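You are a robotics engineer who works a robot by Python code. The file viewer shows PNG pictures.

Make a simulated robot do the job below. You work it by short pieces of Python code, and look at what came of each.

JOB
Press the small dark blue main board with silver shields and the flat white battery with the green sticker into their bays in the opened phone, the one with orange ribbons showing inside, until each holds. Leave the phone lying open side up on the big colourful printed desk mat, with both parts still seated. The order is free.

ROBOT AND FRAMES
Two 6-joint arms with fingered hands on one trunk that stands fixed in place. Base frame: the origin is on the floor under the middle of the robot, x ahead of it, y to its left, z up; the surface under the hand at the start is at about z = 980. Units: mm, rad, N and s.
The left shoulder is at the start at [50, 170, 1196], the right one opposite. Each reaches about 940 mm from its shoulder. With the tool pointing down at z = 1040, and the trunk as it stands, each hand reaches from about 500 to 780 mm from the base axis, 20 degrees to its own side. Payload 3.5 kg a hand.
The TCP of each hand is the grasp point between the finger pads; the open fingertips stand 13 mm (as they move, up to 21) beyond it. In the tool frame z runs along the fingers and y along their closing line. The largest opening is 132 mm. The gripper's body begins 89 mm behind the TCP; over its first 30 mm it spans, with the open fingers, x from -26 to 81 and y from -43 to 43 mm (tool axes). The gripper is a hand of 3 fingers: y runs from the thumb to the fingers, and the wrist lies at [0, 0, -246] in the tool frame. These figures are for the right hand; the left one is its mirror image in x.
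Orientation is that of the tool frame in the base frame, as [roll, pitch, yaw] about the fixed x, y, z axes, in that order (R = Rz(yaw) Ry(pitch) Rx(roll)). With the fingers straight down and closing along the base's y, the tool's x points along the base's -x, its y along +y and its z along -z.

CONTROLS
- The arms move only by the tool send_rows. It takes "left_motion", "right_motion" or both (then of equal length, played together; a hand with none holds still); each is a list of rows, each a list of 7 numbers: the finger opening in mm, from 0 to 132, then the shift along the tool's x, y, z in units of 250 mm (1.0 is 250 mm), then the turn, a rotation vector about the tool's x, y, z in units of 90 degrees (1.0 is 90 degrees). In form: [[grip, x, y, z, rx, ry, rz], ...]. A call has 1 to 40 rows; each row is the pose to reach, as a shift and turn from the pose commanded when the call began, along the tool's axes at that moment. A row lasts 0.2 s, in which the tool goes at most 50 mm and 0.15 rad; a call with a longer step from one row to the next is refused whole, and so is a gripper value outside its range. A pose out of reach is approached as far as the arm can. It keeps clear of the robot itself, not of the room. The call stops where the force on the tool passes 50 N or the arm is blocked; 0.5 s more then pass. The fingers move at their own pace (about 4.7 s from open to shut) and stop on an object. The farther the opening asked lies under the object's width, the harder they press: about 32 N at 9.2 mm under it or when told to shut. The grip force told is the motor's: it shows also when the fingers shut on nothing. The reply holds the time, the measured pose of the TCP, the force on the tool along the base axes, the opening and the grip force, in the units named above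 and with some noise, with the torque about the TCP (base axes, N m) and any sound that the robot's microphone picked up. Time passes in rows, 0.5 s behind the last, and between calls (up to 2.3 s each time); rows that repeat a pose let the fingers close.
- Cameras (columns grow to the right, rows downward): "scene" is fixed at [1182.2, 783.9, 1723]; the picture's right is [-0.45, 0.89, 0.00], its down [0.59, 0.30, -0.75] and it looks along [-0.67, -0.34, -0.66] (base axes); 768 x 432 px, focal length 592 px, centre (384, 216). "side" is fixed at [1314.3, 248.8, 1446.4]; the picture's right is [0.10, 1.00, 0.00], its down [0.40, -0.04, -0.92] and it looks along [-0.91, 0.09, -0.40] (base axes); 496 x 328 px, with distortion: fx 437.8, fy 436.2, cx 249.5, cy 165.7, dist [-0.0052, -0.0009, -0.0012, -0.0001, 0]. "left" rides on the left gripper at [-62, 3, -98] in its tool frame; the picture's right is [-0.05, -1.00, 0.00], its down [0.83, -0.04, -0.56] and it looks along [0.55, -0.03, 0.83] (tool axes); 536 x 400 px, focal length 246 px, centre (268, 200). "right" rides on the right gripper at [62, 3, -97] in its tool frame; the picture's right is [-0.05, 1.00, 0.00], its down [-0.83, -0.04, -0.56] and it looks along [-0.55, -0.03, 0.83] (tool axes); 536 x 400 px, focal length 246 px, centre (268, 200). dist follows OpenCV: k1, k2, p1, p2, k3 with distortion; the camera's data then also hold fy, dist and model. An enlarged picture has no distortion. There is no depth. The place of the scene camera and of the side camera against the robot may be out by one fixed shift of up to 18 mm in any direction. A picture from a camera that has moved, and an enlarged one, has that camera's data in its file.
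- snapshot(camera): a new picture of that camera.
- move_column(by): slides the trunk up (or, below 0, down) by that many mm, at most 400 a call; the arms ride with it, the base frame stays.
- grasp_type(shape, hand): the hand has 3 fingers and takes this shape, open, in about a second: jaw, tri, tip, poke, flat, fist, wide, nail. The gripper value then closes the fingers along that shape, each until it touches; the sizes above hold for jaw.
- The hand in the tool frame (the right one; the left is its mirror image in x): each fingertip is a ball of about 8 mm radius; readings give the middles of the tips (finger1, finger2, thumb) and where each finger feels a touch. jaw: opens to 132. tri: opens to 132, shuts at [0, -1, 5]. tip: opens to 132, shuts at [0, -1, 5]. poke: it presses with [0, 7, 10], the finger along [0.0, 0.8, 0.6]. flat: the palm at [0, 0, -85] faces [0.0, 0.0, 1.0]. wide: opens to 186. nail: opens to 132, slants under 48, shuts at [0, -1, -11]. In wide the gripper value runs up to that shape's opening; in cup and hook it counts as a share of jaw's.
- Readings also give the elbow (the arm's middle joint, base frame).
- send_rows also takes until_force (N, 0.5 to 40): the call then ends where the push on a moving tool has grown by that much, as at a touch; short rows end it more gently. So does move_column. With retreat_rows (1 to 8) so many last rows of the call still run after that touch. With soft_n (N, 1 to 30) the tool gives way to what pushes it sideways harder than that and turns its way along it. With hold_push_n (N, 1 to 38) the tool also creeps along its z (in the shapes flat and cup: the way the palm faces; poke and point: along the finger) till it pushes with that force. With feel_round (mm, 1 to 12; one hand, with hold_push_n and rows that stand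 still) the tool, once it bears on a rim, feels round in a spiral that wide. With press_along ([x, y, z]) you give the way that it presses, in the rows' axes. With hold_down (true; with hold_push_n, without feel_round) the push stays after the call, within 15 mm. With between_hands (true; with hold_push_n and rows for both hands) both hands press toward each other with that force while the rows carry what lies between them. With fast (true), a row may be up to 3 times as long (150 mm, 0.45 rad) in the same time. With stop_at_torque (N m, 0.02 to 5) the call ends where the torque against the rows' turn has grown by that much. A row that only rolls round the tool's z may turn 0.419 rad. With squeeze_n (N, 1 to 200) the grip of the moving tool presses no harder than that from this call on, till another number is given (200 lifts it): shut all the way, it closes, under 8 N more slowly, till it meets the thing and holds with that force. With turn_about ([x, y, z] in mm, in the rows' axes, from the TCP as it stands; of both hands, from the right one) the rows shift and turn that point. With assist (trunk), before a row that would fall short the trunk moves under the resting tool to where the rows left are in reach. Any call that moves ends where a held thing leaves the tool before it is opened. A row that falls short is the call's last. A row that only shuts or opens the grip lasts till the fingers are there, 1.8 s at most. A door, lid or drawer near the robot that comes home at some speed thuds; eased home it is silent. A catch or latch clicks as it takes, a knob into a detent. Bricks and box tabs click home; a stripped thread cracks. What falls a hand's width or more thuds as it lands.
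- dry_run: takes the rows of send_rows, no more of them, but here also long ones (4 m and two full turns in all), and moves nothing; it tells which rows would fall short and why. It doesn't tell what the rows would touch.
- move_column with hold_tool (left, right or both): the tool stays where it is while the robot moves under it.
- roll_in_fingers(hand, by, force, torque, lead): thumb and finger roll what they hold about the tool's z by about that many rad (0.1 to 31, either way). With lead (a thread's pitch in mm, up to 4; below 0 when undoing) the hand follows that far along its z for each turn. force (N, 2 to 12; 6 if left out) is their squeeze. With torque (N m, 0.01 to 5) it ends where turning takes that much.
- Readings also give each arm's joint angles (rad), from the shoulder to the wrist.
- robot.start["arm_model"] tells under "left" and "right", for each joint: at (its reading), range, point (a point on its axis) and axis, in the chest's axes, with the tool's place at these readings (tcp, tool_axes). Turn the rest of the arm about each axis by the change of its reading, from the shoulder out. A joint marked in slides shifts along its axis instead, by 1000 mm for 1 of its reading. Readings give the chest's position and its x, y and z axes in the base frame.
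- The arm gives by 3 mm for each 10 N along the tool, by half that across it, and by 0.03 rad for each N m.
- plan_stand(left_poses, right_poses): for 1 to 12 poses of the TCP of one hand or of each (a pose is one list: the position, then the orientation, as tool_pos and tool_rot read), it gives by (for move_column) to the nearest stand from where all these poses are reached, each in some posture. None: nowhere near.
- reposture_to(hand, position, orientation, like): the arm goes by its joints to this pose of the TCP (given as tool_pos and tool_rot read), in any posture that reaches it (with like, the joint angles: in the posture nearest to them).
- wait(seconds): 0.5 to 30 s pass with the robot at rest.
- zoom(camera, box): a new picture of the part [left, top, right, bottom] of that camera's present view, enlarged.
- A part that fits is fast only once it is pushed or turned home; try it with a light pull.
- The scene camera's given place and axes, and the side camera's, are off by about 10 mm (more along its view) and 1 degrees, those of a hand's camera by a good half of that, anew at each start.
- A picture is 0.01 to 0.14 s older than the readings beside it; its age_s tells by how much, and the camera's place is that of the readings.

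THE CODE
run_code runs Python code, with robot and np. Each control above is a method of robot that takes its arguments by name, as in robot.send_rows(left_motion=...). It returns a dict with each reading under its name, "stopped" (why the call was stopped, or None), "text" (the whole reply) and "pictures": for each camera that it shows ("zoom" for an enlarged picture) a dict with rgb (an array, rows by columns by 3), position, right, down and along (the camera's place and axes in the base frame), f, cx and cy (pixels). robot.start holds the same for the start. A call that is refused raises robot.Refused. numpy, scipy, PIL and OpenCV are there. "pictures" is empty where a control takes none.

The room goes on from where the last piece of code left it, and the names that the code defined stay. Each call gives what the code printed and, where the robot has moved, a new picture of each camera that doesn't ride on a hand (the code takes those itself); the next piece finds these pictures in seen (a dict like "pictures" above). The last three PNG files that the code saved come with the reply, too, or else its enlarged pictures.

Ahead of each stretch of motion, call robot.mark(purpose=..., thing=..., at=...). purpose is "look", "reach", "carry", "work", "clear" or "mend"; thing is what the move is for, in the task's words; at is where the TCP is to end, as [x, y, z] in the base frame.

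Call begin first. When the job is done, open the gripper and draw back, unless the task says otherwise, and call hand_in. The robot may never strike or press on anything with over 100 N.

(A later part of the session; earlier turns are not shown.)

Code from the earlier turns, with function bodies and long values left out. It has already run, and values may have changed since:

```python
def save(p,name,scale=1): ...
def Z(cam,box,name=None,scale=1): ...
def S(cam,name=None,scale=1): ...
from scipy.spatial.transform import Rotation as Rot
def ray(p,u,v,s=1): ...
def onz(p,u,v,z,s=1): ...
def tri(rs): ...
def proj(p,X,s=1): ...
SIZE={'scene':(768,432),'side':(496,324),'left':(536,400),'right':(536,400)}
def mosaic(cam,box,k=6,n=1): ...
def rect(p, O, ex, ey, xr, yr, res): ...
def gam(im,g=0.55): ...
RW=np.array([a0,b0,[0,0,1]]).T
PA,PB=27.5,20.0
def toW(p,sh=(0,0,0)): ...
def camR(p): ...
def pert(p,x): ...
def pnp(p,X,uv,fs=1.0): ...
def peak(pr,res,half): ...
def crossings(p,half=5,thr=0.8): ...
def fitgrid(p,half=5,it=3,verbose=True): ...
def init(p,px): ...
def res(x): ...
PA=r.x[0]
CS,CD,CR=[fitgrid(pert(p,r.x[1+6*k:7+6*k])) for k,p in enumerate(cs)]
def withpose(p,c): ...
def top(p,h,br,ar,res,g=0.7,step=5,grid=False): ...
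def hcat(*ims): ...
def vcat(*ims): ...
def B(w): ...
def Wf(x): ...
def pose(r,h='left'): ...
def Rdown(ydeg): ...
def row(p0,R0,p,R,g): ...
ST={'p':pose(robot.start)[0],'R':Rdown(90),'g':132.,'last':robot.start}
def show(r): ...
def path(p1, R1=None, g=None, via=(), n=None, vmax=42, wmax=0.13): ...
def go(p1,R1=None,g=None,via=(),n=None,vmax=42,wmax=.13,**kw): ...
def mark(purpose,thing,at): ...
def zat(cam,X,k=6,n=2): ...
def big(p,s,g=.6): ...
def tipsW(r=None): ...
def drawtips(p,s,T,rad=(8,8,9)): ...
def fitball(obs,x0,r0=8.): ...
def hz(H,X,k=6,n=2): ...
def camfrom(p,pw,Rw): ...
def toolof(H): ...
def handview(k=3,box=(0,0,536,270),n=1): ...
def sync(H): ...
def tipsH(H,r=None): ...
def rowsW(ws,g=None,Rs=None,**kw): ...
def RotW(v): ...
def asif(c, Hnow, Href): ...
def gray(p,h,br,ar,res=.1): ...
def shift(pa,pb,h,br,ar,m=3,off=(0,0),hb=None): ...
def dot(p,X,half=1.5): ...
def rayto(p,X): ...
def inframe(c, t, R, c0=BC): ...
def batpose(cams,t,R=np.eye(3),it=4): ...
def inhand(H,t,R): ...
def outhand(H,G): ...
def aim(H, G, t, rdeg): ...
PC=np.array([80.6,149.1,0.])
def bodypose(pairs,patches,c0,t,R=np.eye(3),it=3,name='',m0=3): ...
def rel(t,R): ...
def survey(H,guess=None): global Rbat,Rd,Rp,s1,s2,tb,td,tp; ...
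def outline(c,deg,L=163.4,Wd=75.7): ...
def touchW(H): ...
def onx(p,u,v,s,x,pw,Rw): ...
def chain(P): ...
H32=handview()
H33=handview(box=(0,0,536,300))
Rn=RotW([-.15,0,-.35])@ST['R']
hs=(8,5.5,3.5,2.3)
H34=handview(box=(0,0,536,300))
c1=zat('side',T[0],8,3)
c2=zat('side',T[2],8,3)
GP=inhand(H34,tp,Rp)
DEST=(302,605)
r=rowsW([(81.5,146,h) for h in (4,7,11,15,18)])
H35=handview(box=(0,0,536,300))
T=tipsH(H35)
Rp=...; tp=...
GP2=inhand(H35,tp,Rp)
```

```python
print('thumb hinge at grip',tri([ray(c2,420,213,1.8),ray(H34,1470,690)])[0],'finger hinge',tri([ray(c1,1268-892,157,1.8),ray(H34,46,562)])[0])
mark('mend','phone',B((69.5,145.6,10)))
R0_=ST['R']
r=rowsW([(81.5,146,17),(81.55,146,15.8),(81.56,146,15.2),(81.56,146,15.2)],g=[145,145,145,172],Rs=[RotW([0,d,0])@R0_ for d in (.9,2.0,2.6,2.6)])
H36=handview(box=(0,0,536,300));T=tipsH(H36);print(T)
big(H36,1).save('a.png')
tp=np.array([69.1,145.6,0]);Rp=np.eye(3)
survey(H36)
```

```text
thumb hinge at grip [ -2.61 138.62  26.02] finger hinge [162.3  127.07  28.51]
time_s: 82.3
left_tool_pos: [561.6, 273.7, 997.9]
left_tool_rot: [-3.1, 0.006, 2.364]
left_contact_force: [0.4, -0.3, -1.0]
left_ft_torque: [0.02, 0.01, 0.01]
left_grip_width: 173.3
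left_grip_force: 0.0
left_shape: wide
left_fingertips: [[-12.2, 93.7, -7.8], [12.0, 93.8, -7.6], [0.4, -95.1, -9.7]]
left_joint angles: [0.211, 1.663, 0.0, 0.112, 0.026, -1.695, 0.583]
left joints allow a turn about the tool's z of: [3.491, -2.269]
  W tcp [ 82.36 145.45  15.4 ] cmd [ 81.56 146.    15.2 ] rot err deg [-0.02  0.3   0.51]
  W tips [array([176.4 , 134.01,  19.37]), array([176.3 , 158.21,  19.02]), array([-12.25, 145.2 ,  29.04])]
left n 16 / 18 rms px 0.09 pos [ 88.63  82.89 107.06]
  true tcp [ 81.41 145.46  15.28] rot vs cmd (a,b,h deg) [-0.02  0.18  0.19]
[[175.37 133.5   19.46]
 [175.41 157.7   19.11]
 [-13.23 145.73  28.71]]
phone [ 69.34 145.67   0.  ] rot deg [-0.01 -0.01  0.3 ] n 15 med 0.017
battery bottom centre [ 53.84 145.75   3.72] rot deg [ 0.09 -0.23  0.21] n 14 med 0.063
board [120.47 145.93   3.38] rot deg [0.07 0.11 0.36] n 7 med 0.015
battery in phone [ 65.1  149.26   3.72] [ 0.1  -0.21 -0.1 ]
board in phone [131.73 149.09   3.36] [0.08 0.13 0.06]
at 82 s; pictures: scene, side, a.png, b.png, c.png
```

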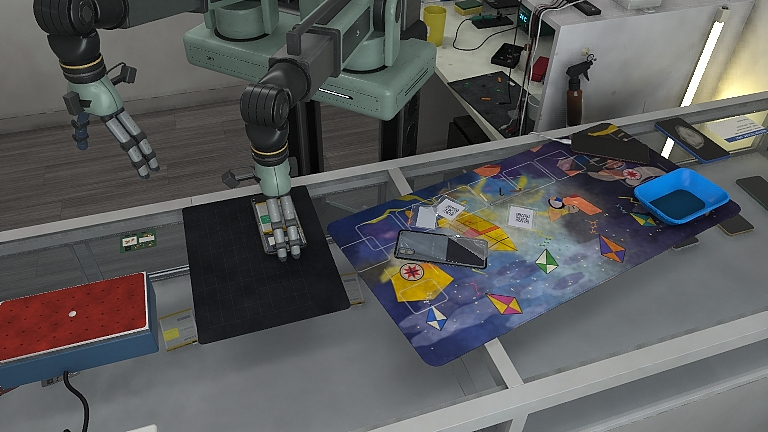

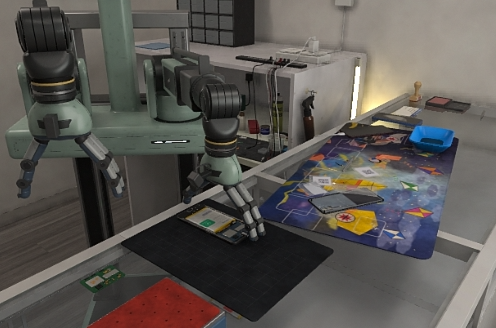

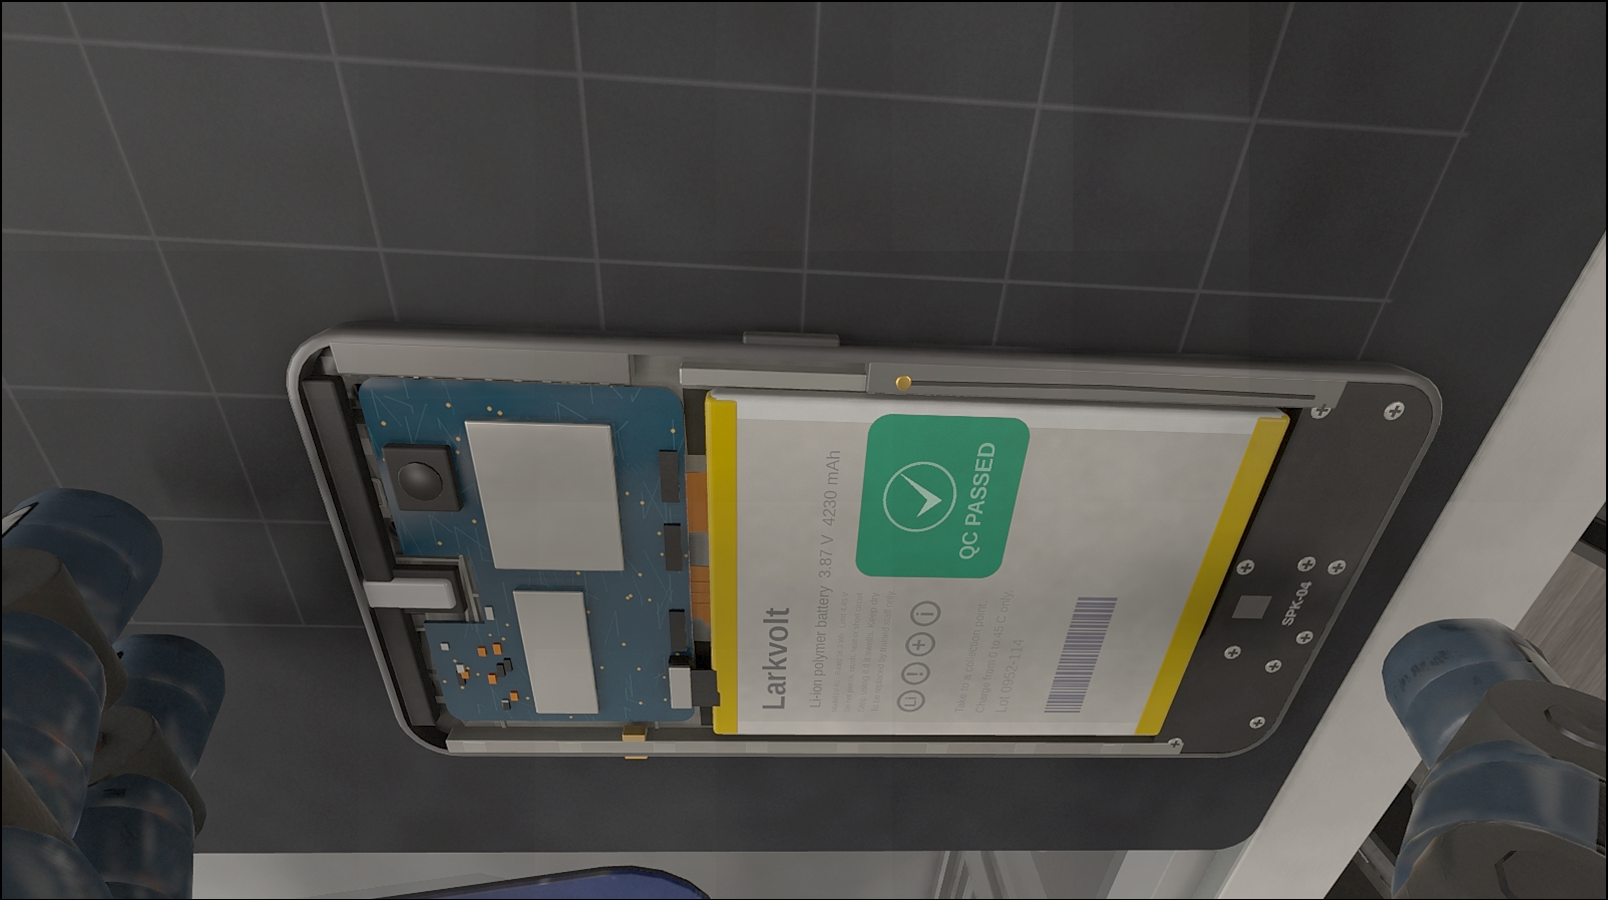

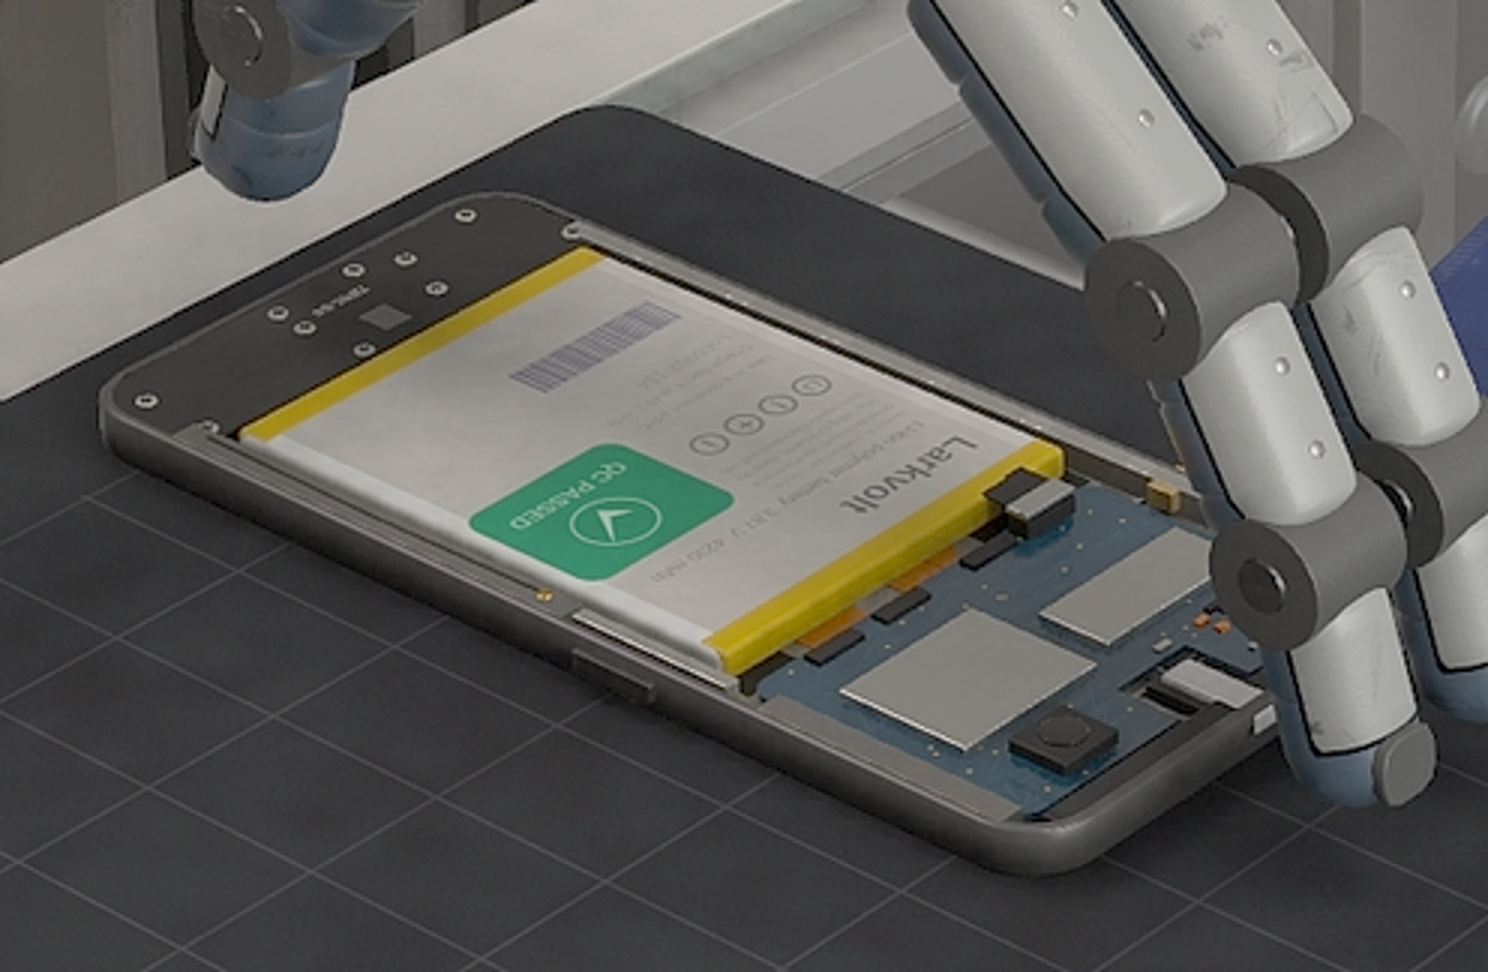

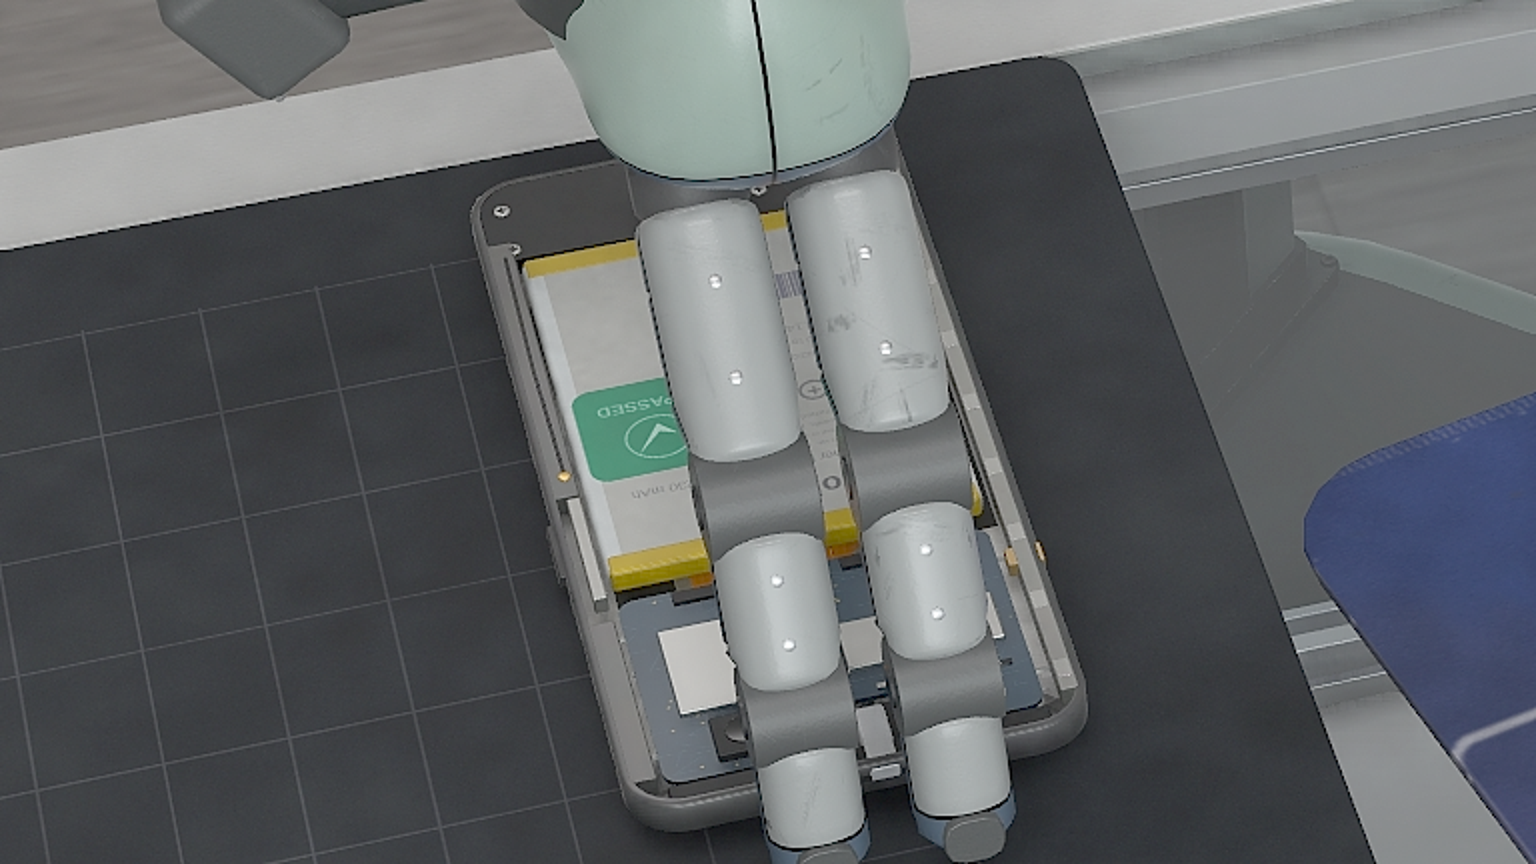

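```python
survey(None)
MS2=withpose(mosaic('scene',[175,178,360,350],6,1),CS)
c=crossings(MS2,4);d=np.array([onz(MS2,u,v,0)[:2]-[i*PA,j*PB] for i,j,u,v,*_ in c]);print('mat shift',np.median(d,0),d.std(0),len(d))
for nm,h,br,ar in (('gold screw',6.7,(109.5,114),(77,83)),('screws',6.7,(136,143),(2,13)),('battery',7.5,(120,140),(62,84)),('battery text',7.5,(147,171),(92,100)),('board',5.5,(118,124),(118,124))):
    print(nm,shift(H33,H36,h,br,ar,off=(-11.8,-.3)))
def zat(cam,X,k=6,n=2):
    C={'scene':CS,'side':CD}[cam];p0=robot.start['pictures'][cam]
    u,v=proj(withpose(p0,C),X);W,H=SIZE[cam];w,h=int(round(W/k)),int(round(H/k))
    box=[int(np.clip(round(u-w/2),0,W-w)),int(np.clip(round(v-h/2),0,H-h))];box+=[box[0]+w,box[1]+h]
    ps=[Z(cam,box) for _ in range(n)];p=withpose(ps[0],C);p['rgb']=np.mean([q['rgb'] for q in ps],0).astype(np.uint8);p['cam']=cam
    return p
e1=zat('side',[290,-18,0],6,4);e2=zat('scene',[295,210,0],6,4);e3=zat('side',[60,235,0],3,3)
hcat(top(e1,0,(-30,10),(275,315),.05,g=.45),top(e2,0,(190,230),(275,315),.05,g=.45)).save('a.png')
hcat(top(MS2,0,(180,300),(-70,130),.2,g=.55,step=10),top(e3,0,(180,330),(-70,130),.2,g=.55,step=10)).save('b.png')
big(e3,3).save('c.png')
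```

```text
phone [ 69.34 145.68  -0.01] rot deg [-0.02 -0.01  0.3 ] n 15 med 0.016
battery bottom centre [ 53.25 145.73   3.28] rot deg [-0.06 -0.05  0.42] n 7 med 0.004
board [120.47 145.93   3.38] rot deg [0.08 0.11 0.36] n 7 med 0.013
battery in phone [ 64.52 149.24   3.29] [-0.04 -0.04  0.13]
board in phone [131.73 149.08   3.37] [0.1  0.13 0.06]
mat shift [-0.36 -0.31] [0.03 0.06] 79
gold screw [-11.78  -0.32   0.95]
screws [-11.7   -0.15   0.98]
battery [-11.74  -0.32   0.97]
battery text [-11.67  -0.38   0.99]
board [-11.74  -0.43   0.97]
at 82 s; pictures: a.png, b.png, c.png
```

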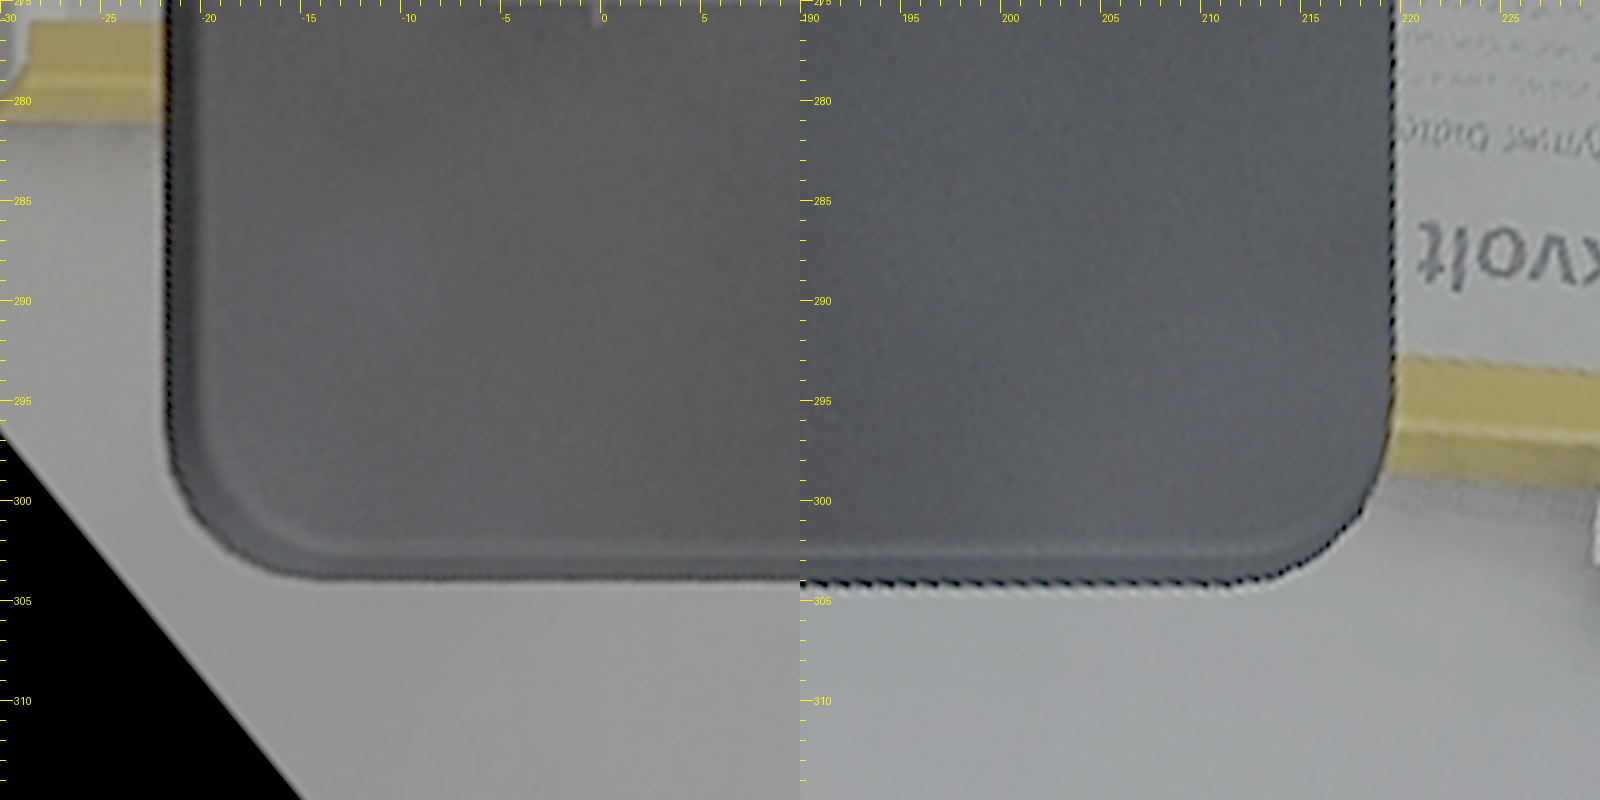

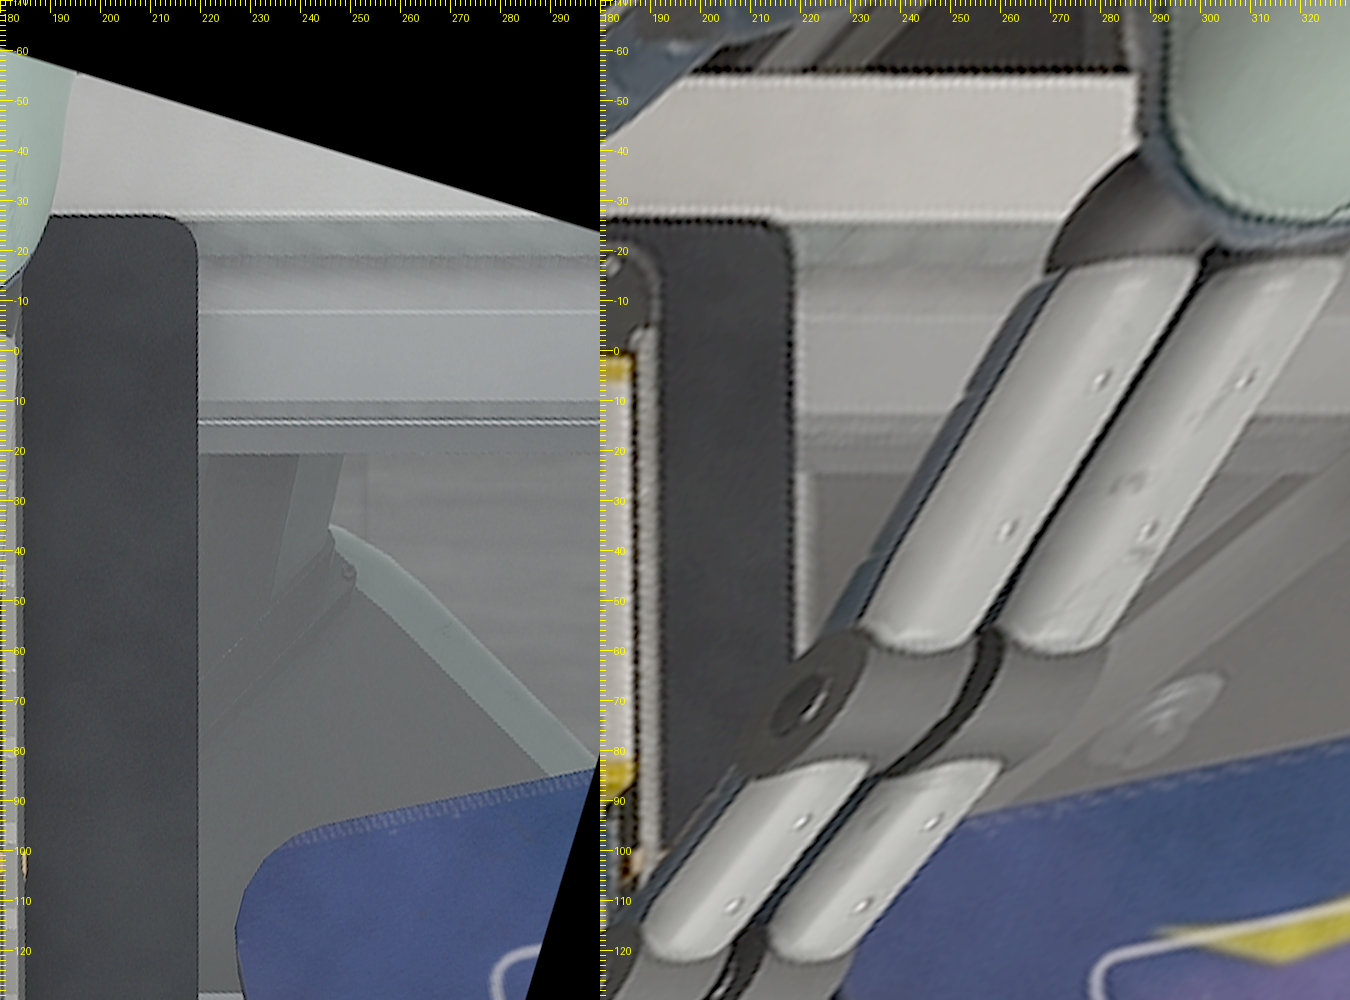

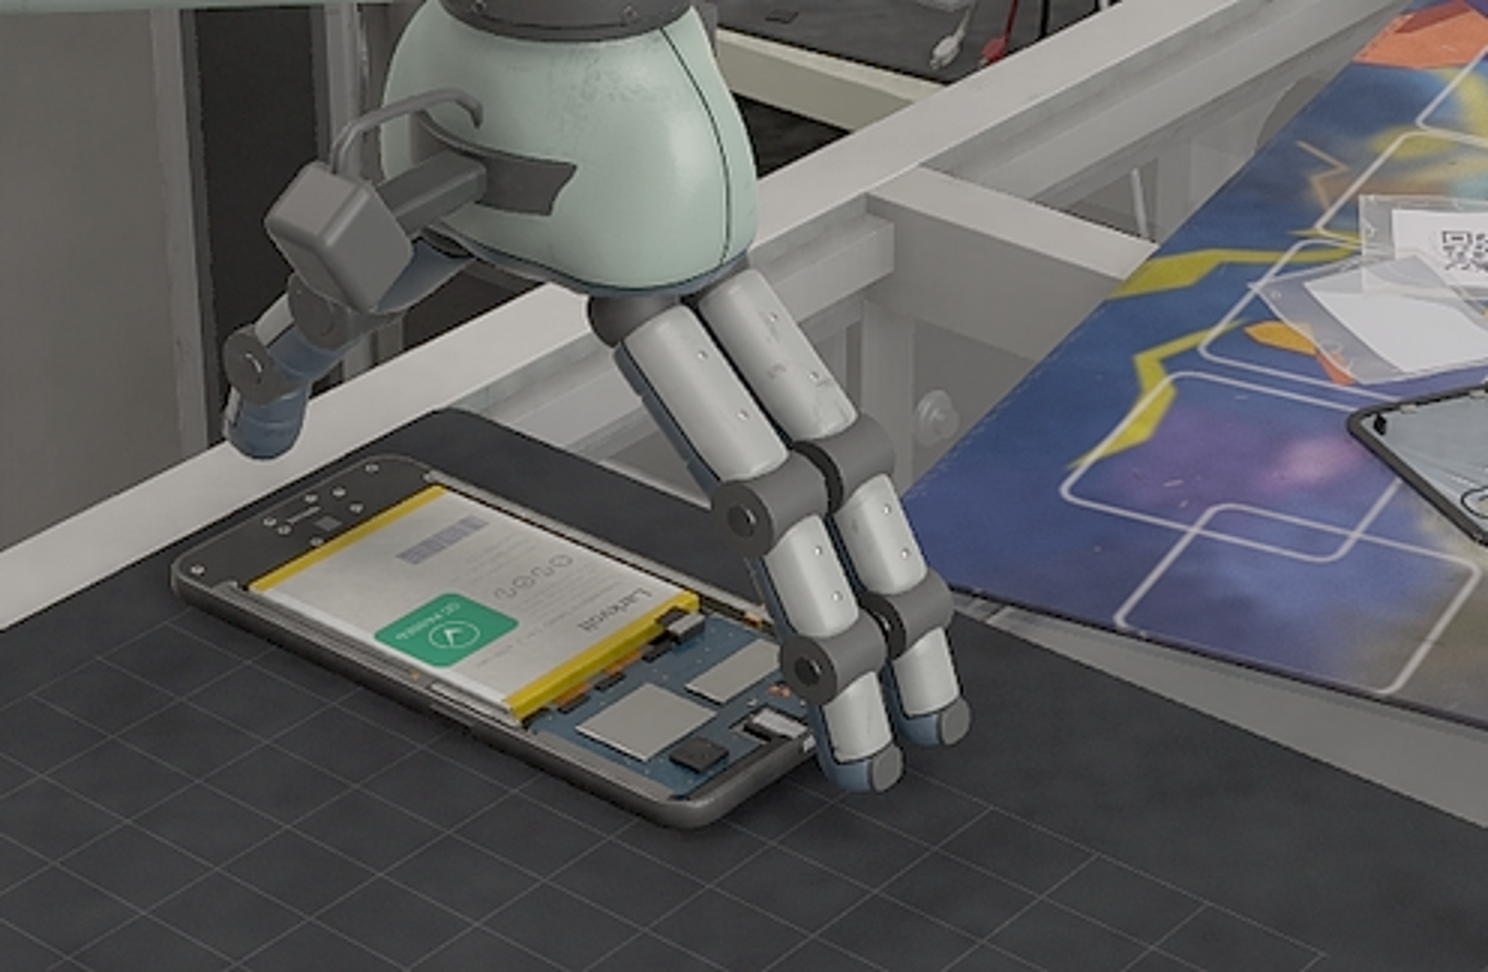

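```python
from PIL import Image
import inspect
s=robot.snapshot(camera='scene'); d=robot.snapshot(camera='side'); l=robot.snapshot(camera='left')
Image.fromarray(s['pictures']['scene']['rgb']).resize((1536,864),Image.LANCZOS).save('a.png')
Image.fromarray(d['pictures']['side']['rgb']).resize((1488,984),Image.LANCZOS).save('b.png')
Image.fromarray(l['pictures']['left']['rgb']).resize((1340,1000),Image.LANCZOS).save('c.png')
print(s['text'])
print(ST)
```

```text
taken
{'p': array([560.65, 273.52, 997.7 ]), 'R': array([[-0.71,  0.71, -0.02],
       [ 0.71,  0.71, -0.03],
       [-0.01, -0.04, -1.  ]]), 'g': 172, 'last': {'stopped': None, 'text': "time_s: 82.3\nleft_tool_pos: [561.6, 273.7, 997.9]\nleft_tool_rot: [-3.1, 0.006, 2.364]\nleft_contact_force: [0.4, -0.3, -1.0]\nleft_ft_torque: [0.02, 0.01, 0.01]\nleft_grip_width: 173.3\nleft_grip_force: 0.0\nleft_shape: wide\nleft_fingertips: [[-12.2, 93.7, -7.8], [12.0, 93.8, -7.6], [0.4, -95.1, -9.7]]\nleft_joint angles: [0.211, 1.663, 0.0, 0.112, 0.026, -1.695, 0.583]\nleft_elbow: [470.2, 259.0, 1233.0]\nright_tool_pos: [670.0, 35.2, 1132.7]\nright_tool_rot: [3.142, 0.0, 3.139]\nright_contact_force: [-0.9, 0.8, -0.2]\nright_ft_torque: [-0.02, -0.02, -0.03]\nright_grip_width: 131.9\nright_grip_force: 0.0\nright_shape: jaw\nright_fingertips: [[11.8, 72.9, 5.4], [-11.6, 73.8, 5.0], [-0.5, -75.0, 3.7]]\nright_joint angles: [-0.318, 1.845, 0.0, 0.258, 0.0, -1.847, -1.253]\nright_elbow: [579.2, 3.3, 1353.4]\nleft joints allow a turn about the tool's z of: [3.491, -2.269]\ntrunk travel left (down, up): [-681.0, 29.0]\nchest position: [0.2, 0.3, 1194.5]\nchest axes: [[1.0, 0.0, -0.0003], [0.0, 1.0, -0.0004], [0.0003, 0.0004, 1.0]]", 'time_s': 82.3, 'left_tool_pos': [561.6, 273.7, 997.9], 'left_tool_rot': [-3.1, 0.006, 2.364], 'left_contact_force':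 [0.4, -0.3, -1.0], 'left_ft_torque': [0.02, 0.01, 0.01], 'left_grip_width': 173.3, 'left_grip_force': 0.0, 'left_shape': 'wide', 'left_fingertips': [[-12.2, 93.7, -7.8], [12.0, 93.8, -7.6], [0.4, -95.1, -9.7]], 'left_joint angles': [0.211, 1.663, 0.0, 0.112, 0.026, -1.695, 0.583], 'left_elbow': [470.2, 259.0, 1233.0], 'right_tool_pos': [670.0, 35.2, 1132.7], 'right_tool_rot': [3.142, 0.0, 3.139], 'right_contact_force': [-0.9, 0.8, -0.2], 'right_ft_torque': [-0.02, -0.02, -0.03], 'right_grip_width': 131.9, 'right_grip_force': 0.0, 'right_shape': 'jaw', 'right_fingertips': [[11.8, 72.9, 5.4], [-11.6, 73.8, 5.0], [-0.5, -75.0, 3.7]], 'right_joint angles': [-0.318, 1.845, 0.0, 0.258, 0.0, -1.847, -1.253], 'right_elbow': [579.2, 3.3, 1353.4], "left joints allow a turn about the tool's z of": [3.491, -2.269], 'trunk travel left (down, up)': [-681.0, 29.0], 'chest position': [0.2, 0.3, 1194.5], 'chest axes': [[1.0, 0.0, -0.0003], [0.0, 1.0, -0.0004], [0.0003, 0.0004, 1.0]], 'pictures': {}}}
at 82 s; pictures: a.png, b.png, c.png
```

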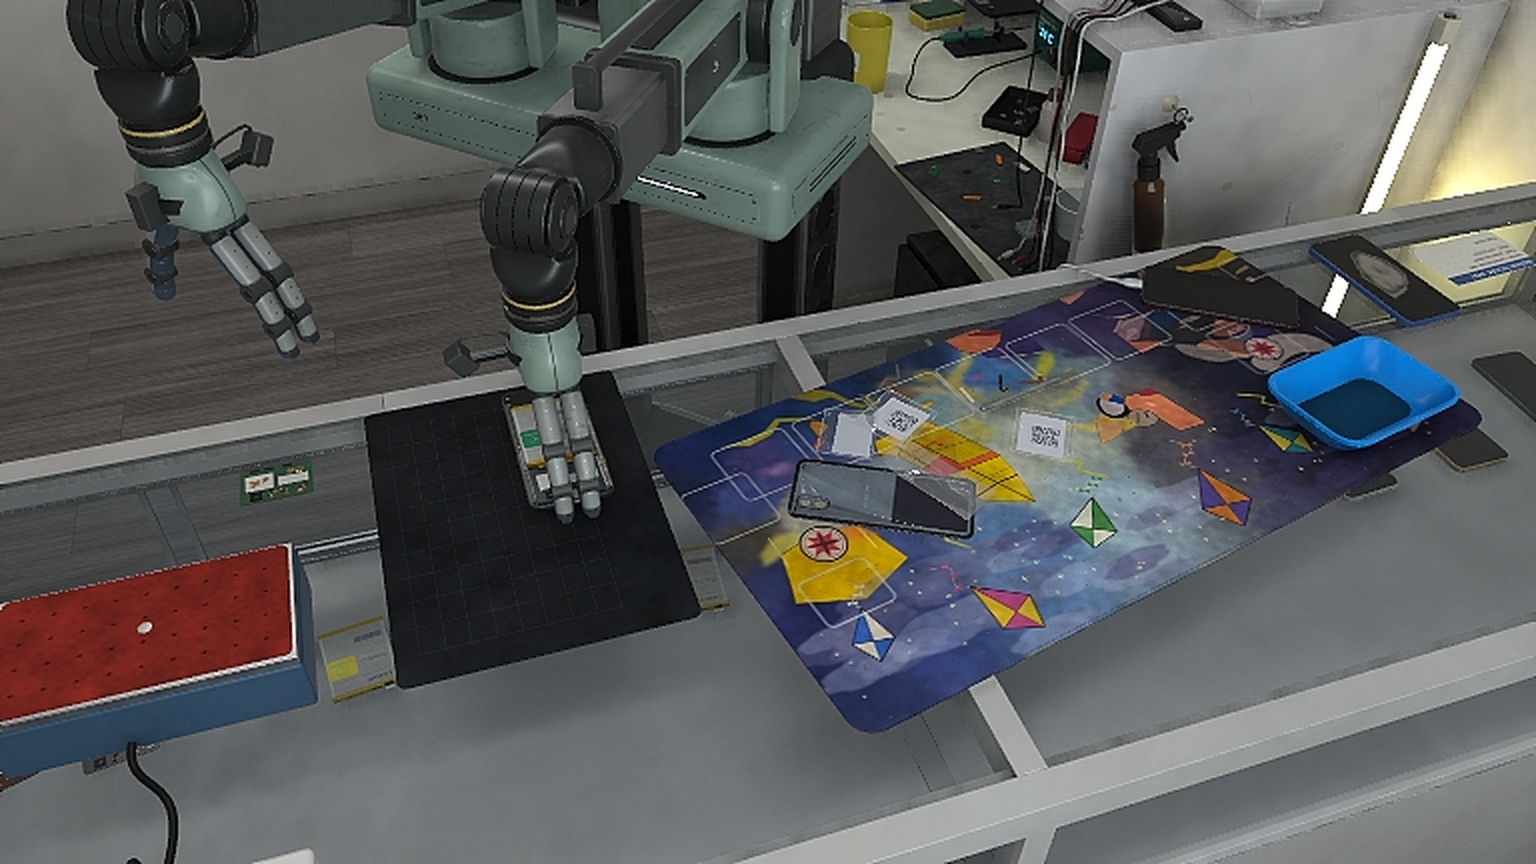

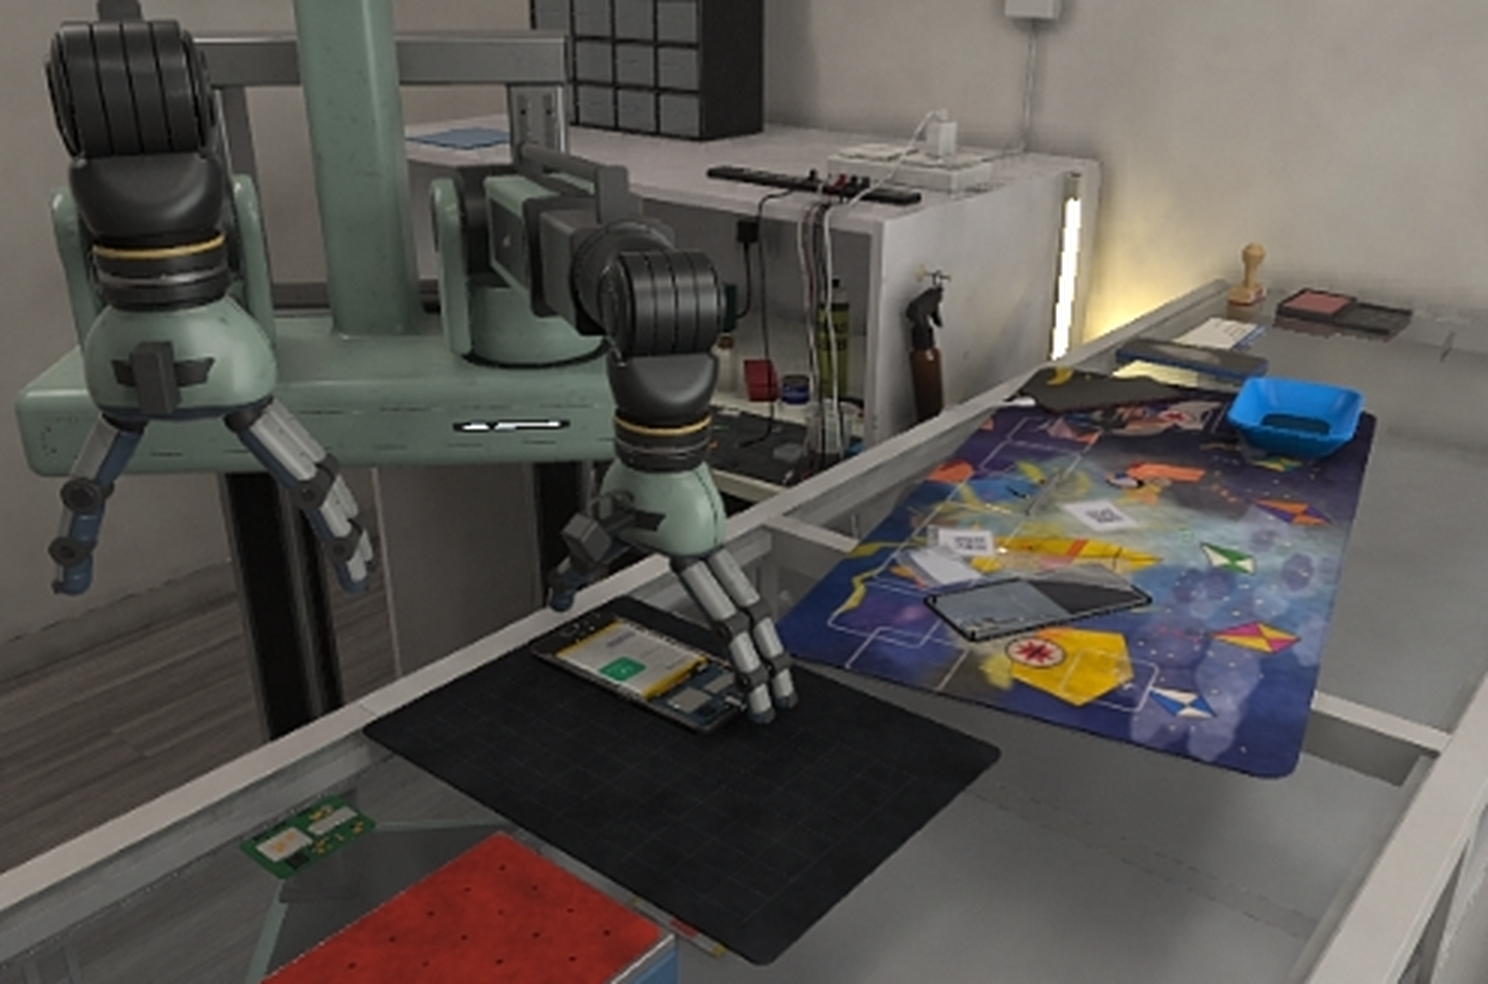

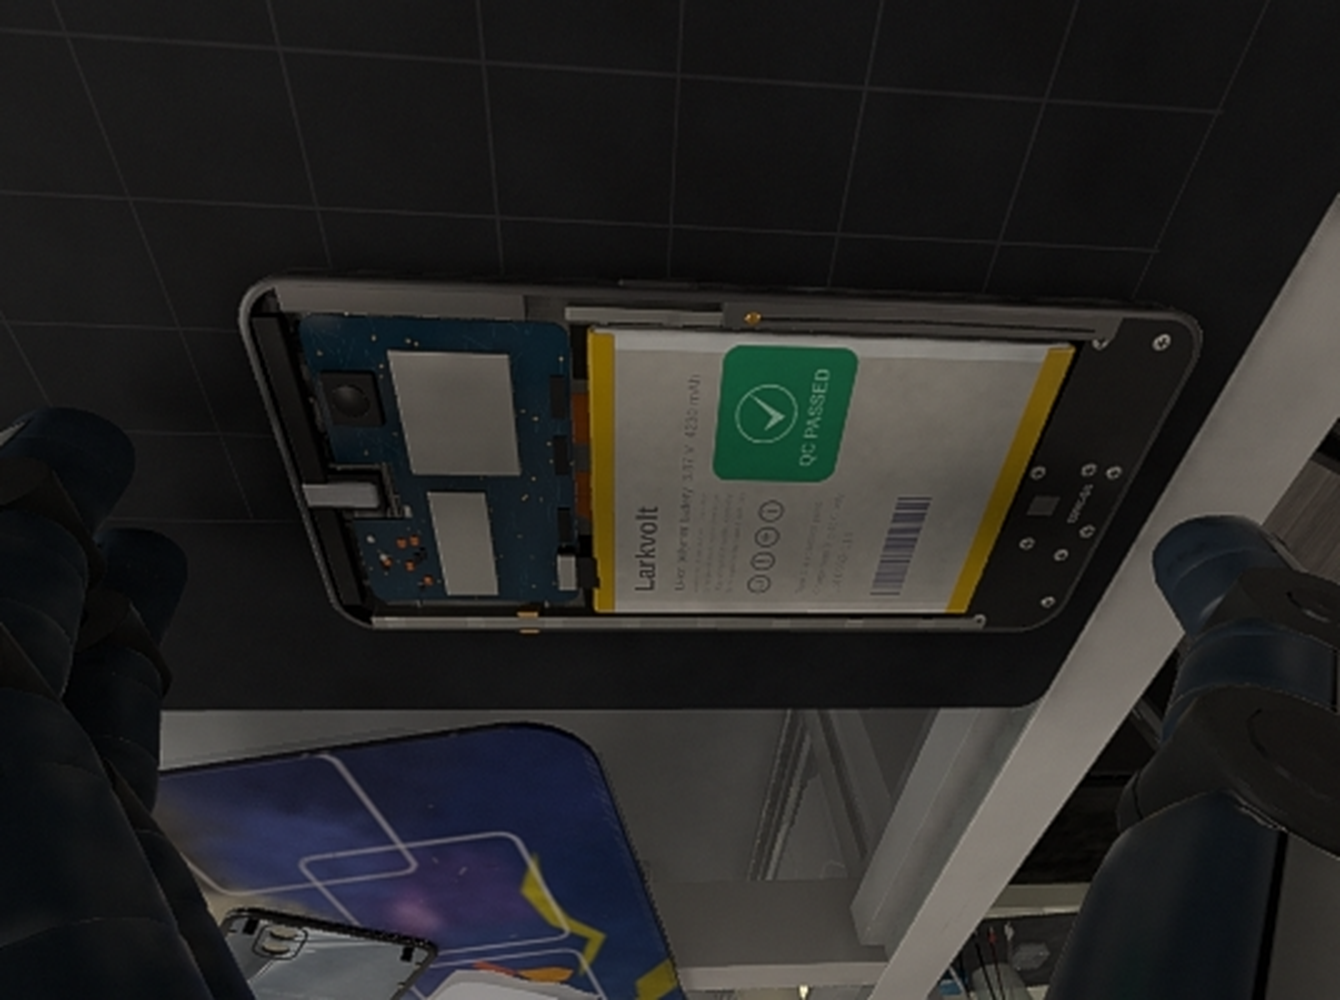

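```python
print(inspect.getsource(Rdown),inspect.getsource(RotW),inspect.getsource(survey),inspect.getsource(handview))
print([ (j['range']) for j in robot.start['arm_model']['left']['joints']] if 'joints' in robot.start['arm_model']['left'] else robot.start['arm_model']['left'])
for b,th in [(145.7,7.5),(133,0),(133,3),(133,4),(133,5),(127,3)]:
    Rg=RotW([0,th,0])@Rdown(-45)
    rows=[row(ST['p'],ST['R'],B([-24,b+9,5]),ST['R'],172),row(ST['p'],ST['R'],B([-76,b,30]),Rg,110),row(ST['p'],ST['R'],B([-76,b,9]),Rg,110)]
    print(b,th,'z',RW.T@Rg[:,2],'y',RW.T@Rg[:,1],robot.dry_run(left_motion=rows)['text'][:300])
ps=zat('scene',[-30,140,0],5);pd=zat('side',[-30,140,0],4)
vcat([top(ps,-2,(40,240),(-80,20),0.16,step=10),top(pd,-2,(40,240),(-80,20),0.16,step=10)]).save('a.png')
top(H36,-2,(60,240),(-80,20),0.14,step=10).save('b.png')
pm=zat('scene',[290,400,0],2.6)
top(pm,0,(200,640),(80,480),0.35,step=20,grid=True).save('c.png')
```

```text
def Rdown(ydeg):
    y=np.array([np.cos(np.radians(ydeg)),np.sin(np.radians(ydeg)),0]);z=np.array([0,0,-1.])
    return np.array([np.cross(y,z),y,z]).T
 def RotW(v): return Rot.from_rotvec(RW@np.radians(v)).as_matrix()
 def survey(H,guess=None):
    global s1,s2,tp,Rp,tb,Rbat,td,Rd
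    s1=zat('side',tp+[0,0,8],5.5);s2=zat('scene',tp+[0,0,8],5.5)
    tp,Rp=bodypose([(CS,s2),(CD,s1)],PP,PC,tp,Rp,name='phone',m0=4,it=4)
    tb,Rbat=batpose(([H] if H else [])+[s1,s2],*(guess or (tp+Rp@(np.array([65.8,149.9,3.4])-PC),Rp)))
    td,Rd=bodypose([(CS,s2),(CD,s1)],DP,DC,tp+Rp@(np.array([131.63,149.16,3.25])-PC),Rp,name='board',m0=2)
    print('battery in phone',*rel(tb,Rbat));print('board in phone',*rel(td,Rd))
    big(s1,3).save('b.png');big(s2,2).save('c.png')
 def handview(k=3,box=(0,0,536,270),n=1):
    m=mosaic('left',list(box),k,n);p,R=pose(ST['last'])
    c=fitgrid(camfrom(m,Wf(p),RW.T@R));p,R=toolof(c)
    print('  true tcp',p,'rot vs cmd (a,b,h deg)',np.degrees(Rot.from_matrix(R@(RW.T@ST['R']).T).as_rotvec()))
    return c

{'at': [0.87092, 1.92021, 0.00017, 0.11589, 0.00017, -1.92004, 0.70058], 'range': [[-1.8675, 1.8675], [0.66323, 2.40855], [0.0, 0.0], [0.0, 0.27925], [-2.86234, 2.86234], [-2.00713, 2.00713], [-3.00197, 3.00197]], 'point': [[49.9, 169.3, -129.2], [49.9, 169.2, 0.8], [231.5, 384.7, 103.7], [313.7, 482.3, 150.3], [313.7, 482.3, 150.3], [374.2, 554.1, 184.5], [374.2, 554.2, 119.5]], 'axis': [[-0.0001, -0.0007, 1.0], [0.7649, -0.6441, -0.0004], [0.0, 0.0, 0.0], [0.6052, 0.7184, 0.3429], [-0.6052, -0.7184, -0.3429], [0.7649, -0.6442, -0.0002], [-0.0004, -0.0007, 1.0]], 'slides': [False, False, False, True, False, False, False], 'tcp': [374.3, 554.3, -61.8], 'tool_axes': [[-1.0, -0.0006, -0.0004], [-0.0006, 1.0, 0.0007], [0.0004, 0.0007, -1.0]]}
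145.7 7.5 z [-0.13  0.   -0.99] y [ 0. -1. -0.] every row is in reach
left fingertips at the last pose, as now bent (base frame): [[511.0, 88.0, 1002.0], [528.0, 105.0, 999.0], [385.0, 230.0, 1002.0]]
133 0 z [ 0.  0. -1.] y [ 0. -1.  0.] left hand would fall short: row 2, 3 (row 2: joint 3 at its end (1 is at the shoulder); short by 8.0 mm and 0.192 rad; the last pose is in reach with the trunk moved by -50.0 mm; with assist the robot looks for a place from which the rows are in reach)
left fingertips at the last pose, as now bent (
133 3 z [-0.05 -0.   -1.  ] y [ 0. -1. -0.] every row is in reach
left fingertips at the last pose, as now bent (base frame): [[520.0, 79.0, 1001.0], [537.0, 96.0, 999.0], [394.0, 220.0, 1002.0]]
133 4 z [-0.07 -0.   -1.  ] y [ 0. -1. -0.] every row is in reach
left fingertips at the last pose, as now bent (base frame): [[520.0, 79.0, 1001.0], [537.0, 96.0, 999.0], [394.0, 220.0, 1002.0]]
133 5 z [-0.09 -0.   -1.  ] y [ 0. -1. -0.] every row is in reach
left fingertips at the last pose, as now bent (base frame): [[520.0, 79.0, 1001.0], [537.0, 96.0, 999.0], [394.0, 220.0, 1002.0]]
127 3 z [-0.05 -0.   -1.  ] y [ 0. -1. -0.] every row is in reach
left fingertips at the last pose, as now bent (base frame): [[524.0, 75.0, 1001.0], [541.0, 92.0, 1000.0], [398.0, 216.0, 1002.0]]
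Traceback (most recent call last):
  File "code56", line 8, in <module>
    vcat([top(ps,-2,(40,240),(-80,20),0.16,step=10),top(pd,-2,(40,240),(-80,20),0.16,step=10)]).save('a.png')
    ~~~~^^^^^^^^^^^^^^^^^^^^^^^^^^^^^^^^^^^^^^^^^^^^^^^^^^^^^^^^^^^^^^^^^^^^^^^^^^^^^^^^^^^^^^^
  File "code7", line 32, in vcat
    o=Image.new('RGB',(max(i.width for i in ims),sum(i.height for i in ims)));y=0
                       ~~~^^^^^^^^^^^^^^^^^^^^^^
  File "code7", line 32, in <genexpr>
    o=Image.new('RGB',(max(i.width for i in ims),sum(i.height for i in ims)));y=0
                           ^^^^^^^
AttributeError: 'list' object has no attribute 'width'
at 82 s; pictures: scene, side, 793_zoom.png, 794_zoom.png, 795_zoom.png
```

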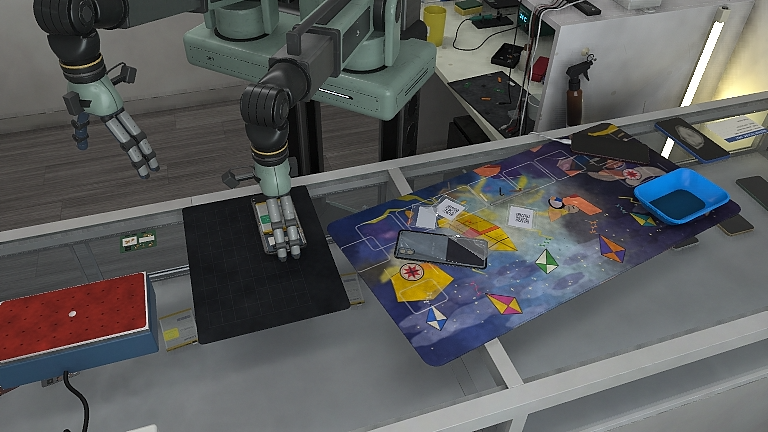

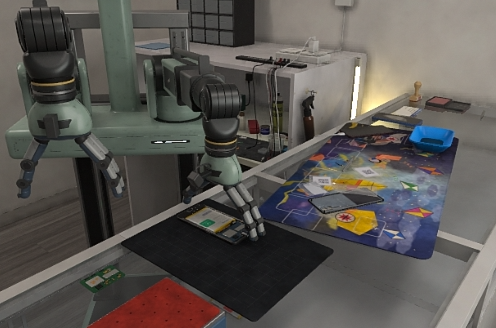

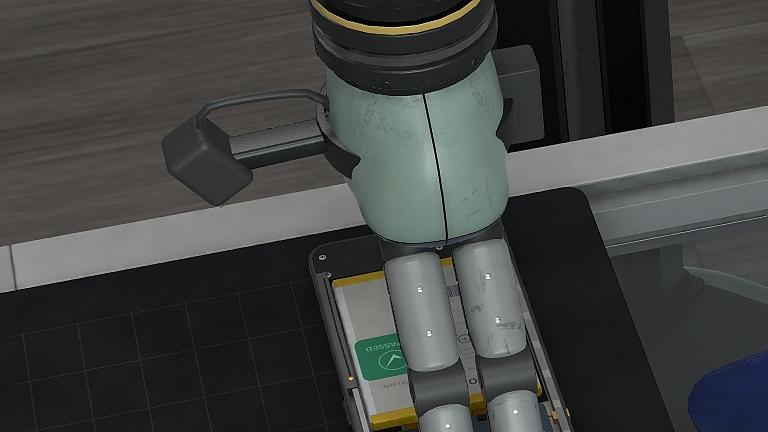

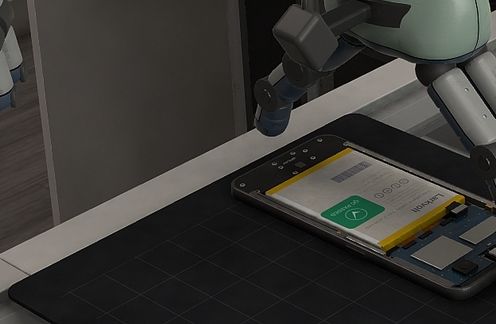

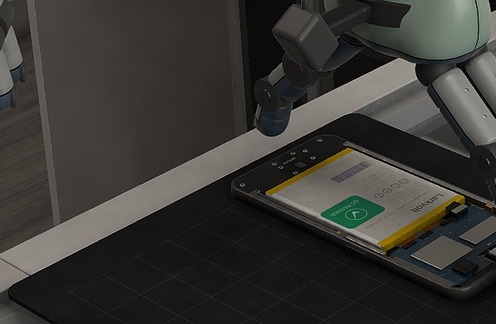

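```python
vcat(top(ps,-2,(40,240),(-80,10),0.16,step=10),top(pd,-2,(40,240),(-80,10),0.16,step=10)).save('a.png')
Hf=handview(k=3,box=(0,0,536,400))
top(Hf,-2,(60,260),(-80,20),0.15,step=10).save('b.png')
pm=zat('scene',[290,400,0],2.6)
top(pm,0,(200,640),(80,480),0.35,step=20,grid=True).save('c.png')
print(tipsH(Hf),tp,PC)
```

```text
left n 16 / 18 rms px 0.08 pos [ 88.63  82.89 107.05]
  true tcp [ 81.41 145.46  15.27] rot vs cmd (a,b,h deg) [-0.02  0.18  0.2 ]
[[175.37 133.5   19.45]
 [175.41 157.7   19.1 ]
 [-13.23 145.72  28.71]] [ 69.34 145.68  -0.01] [ 80.6 149.1   0. ]
at 82 s; pictures: a.png, b.png, c.png
```

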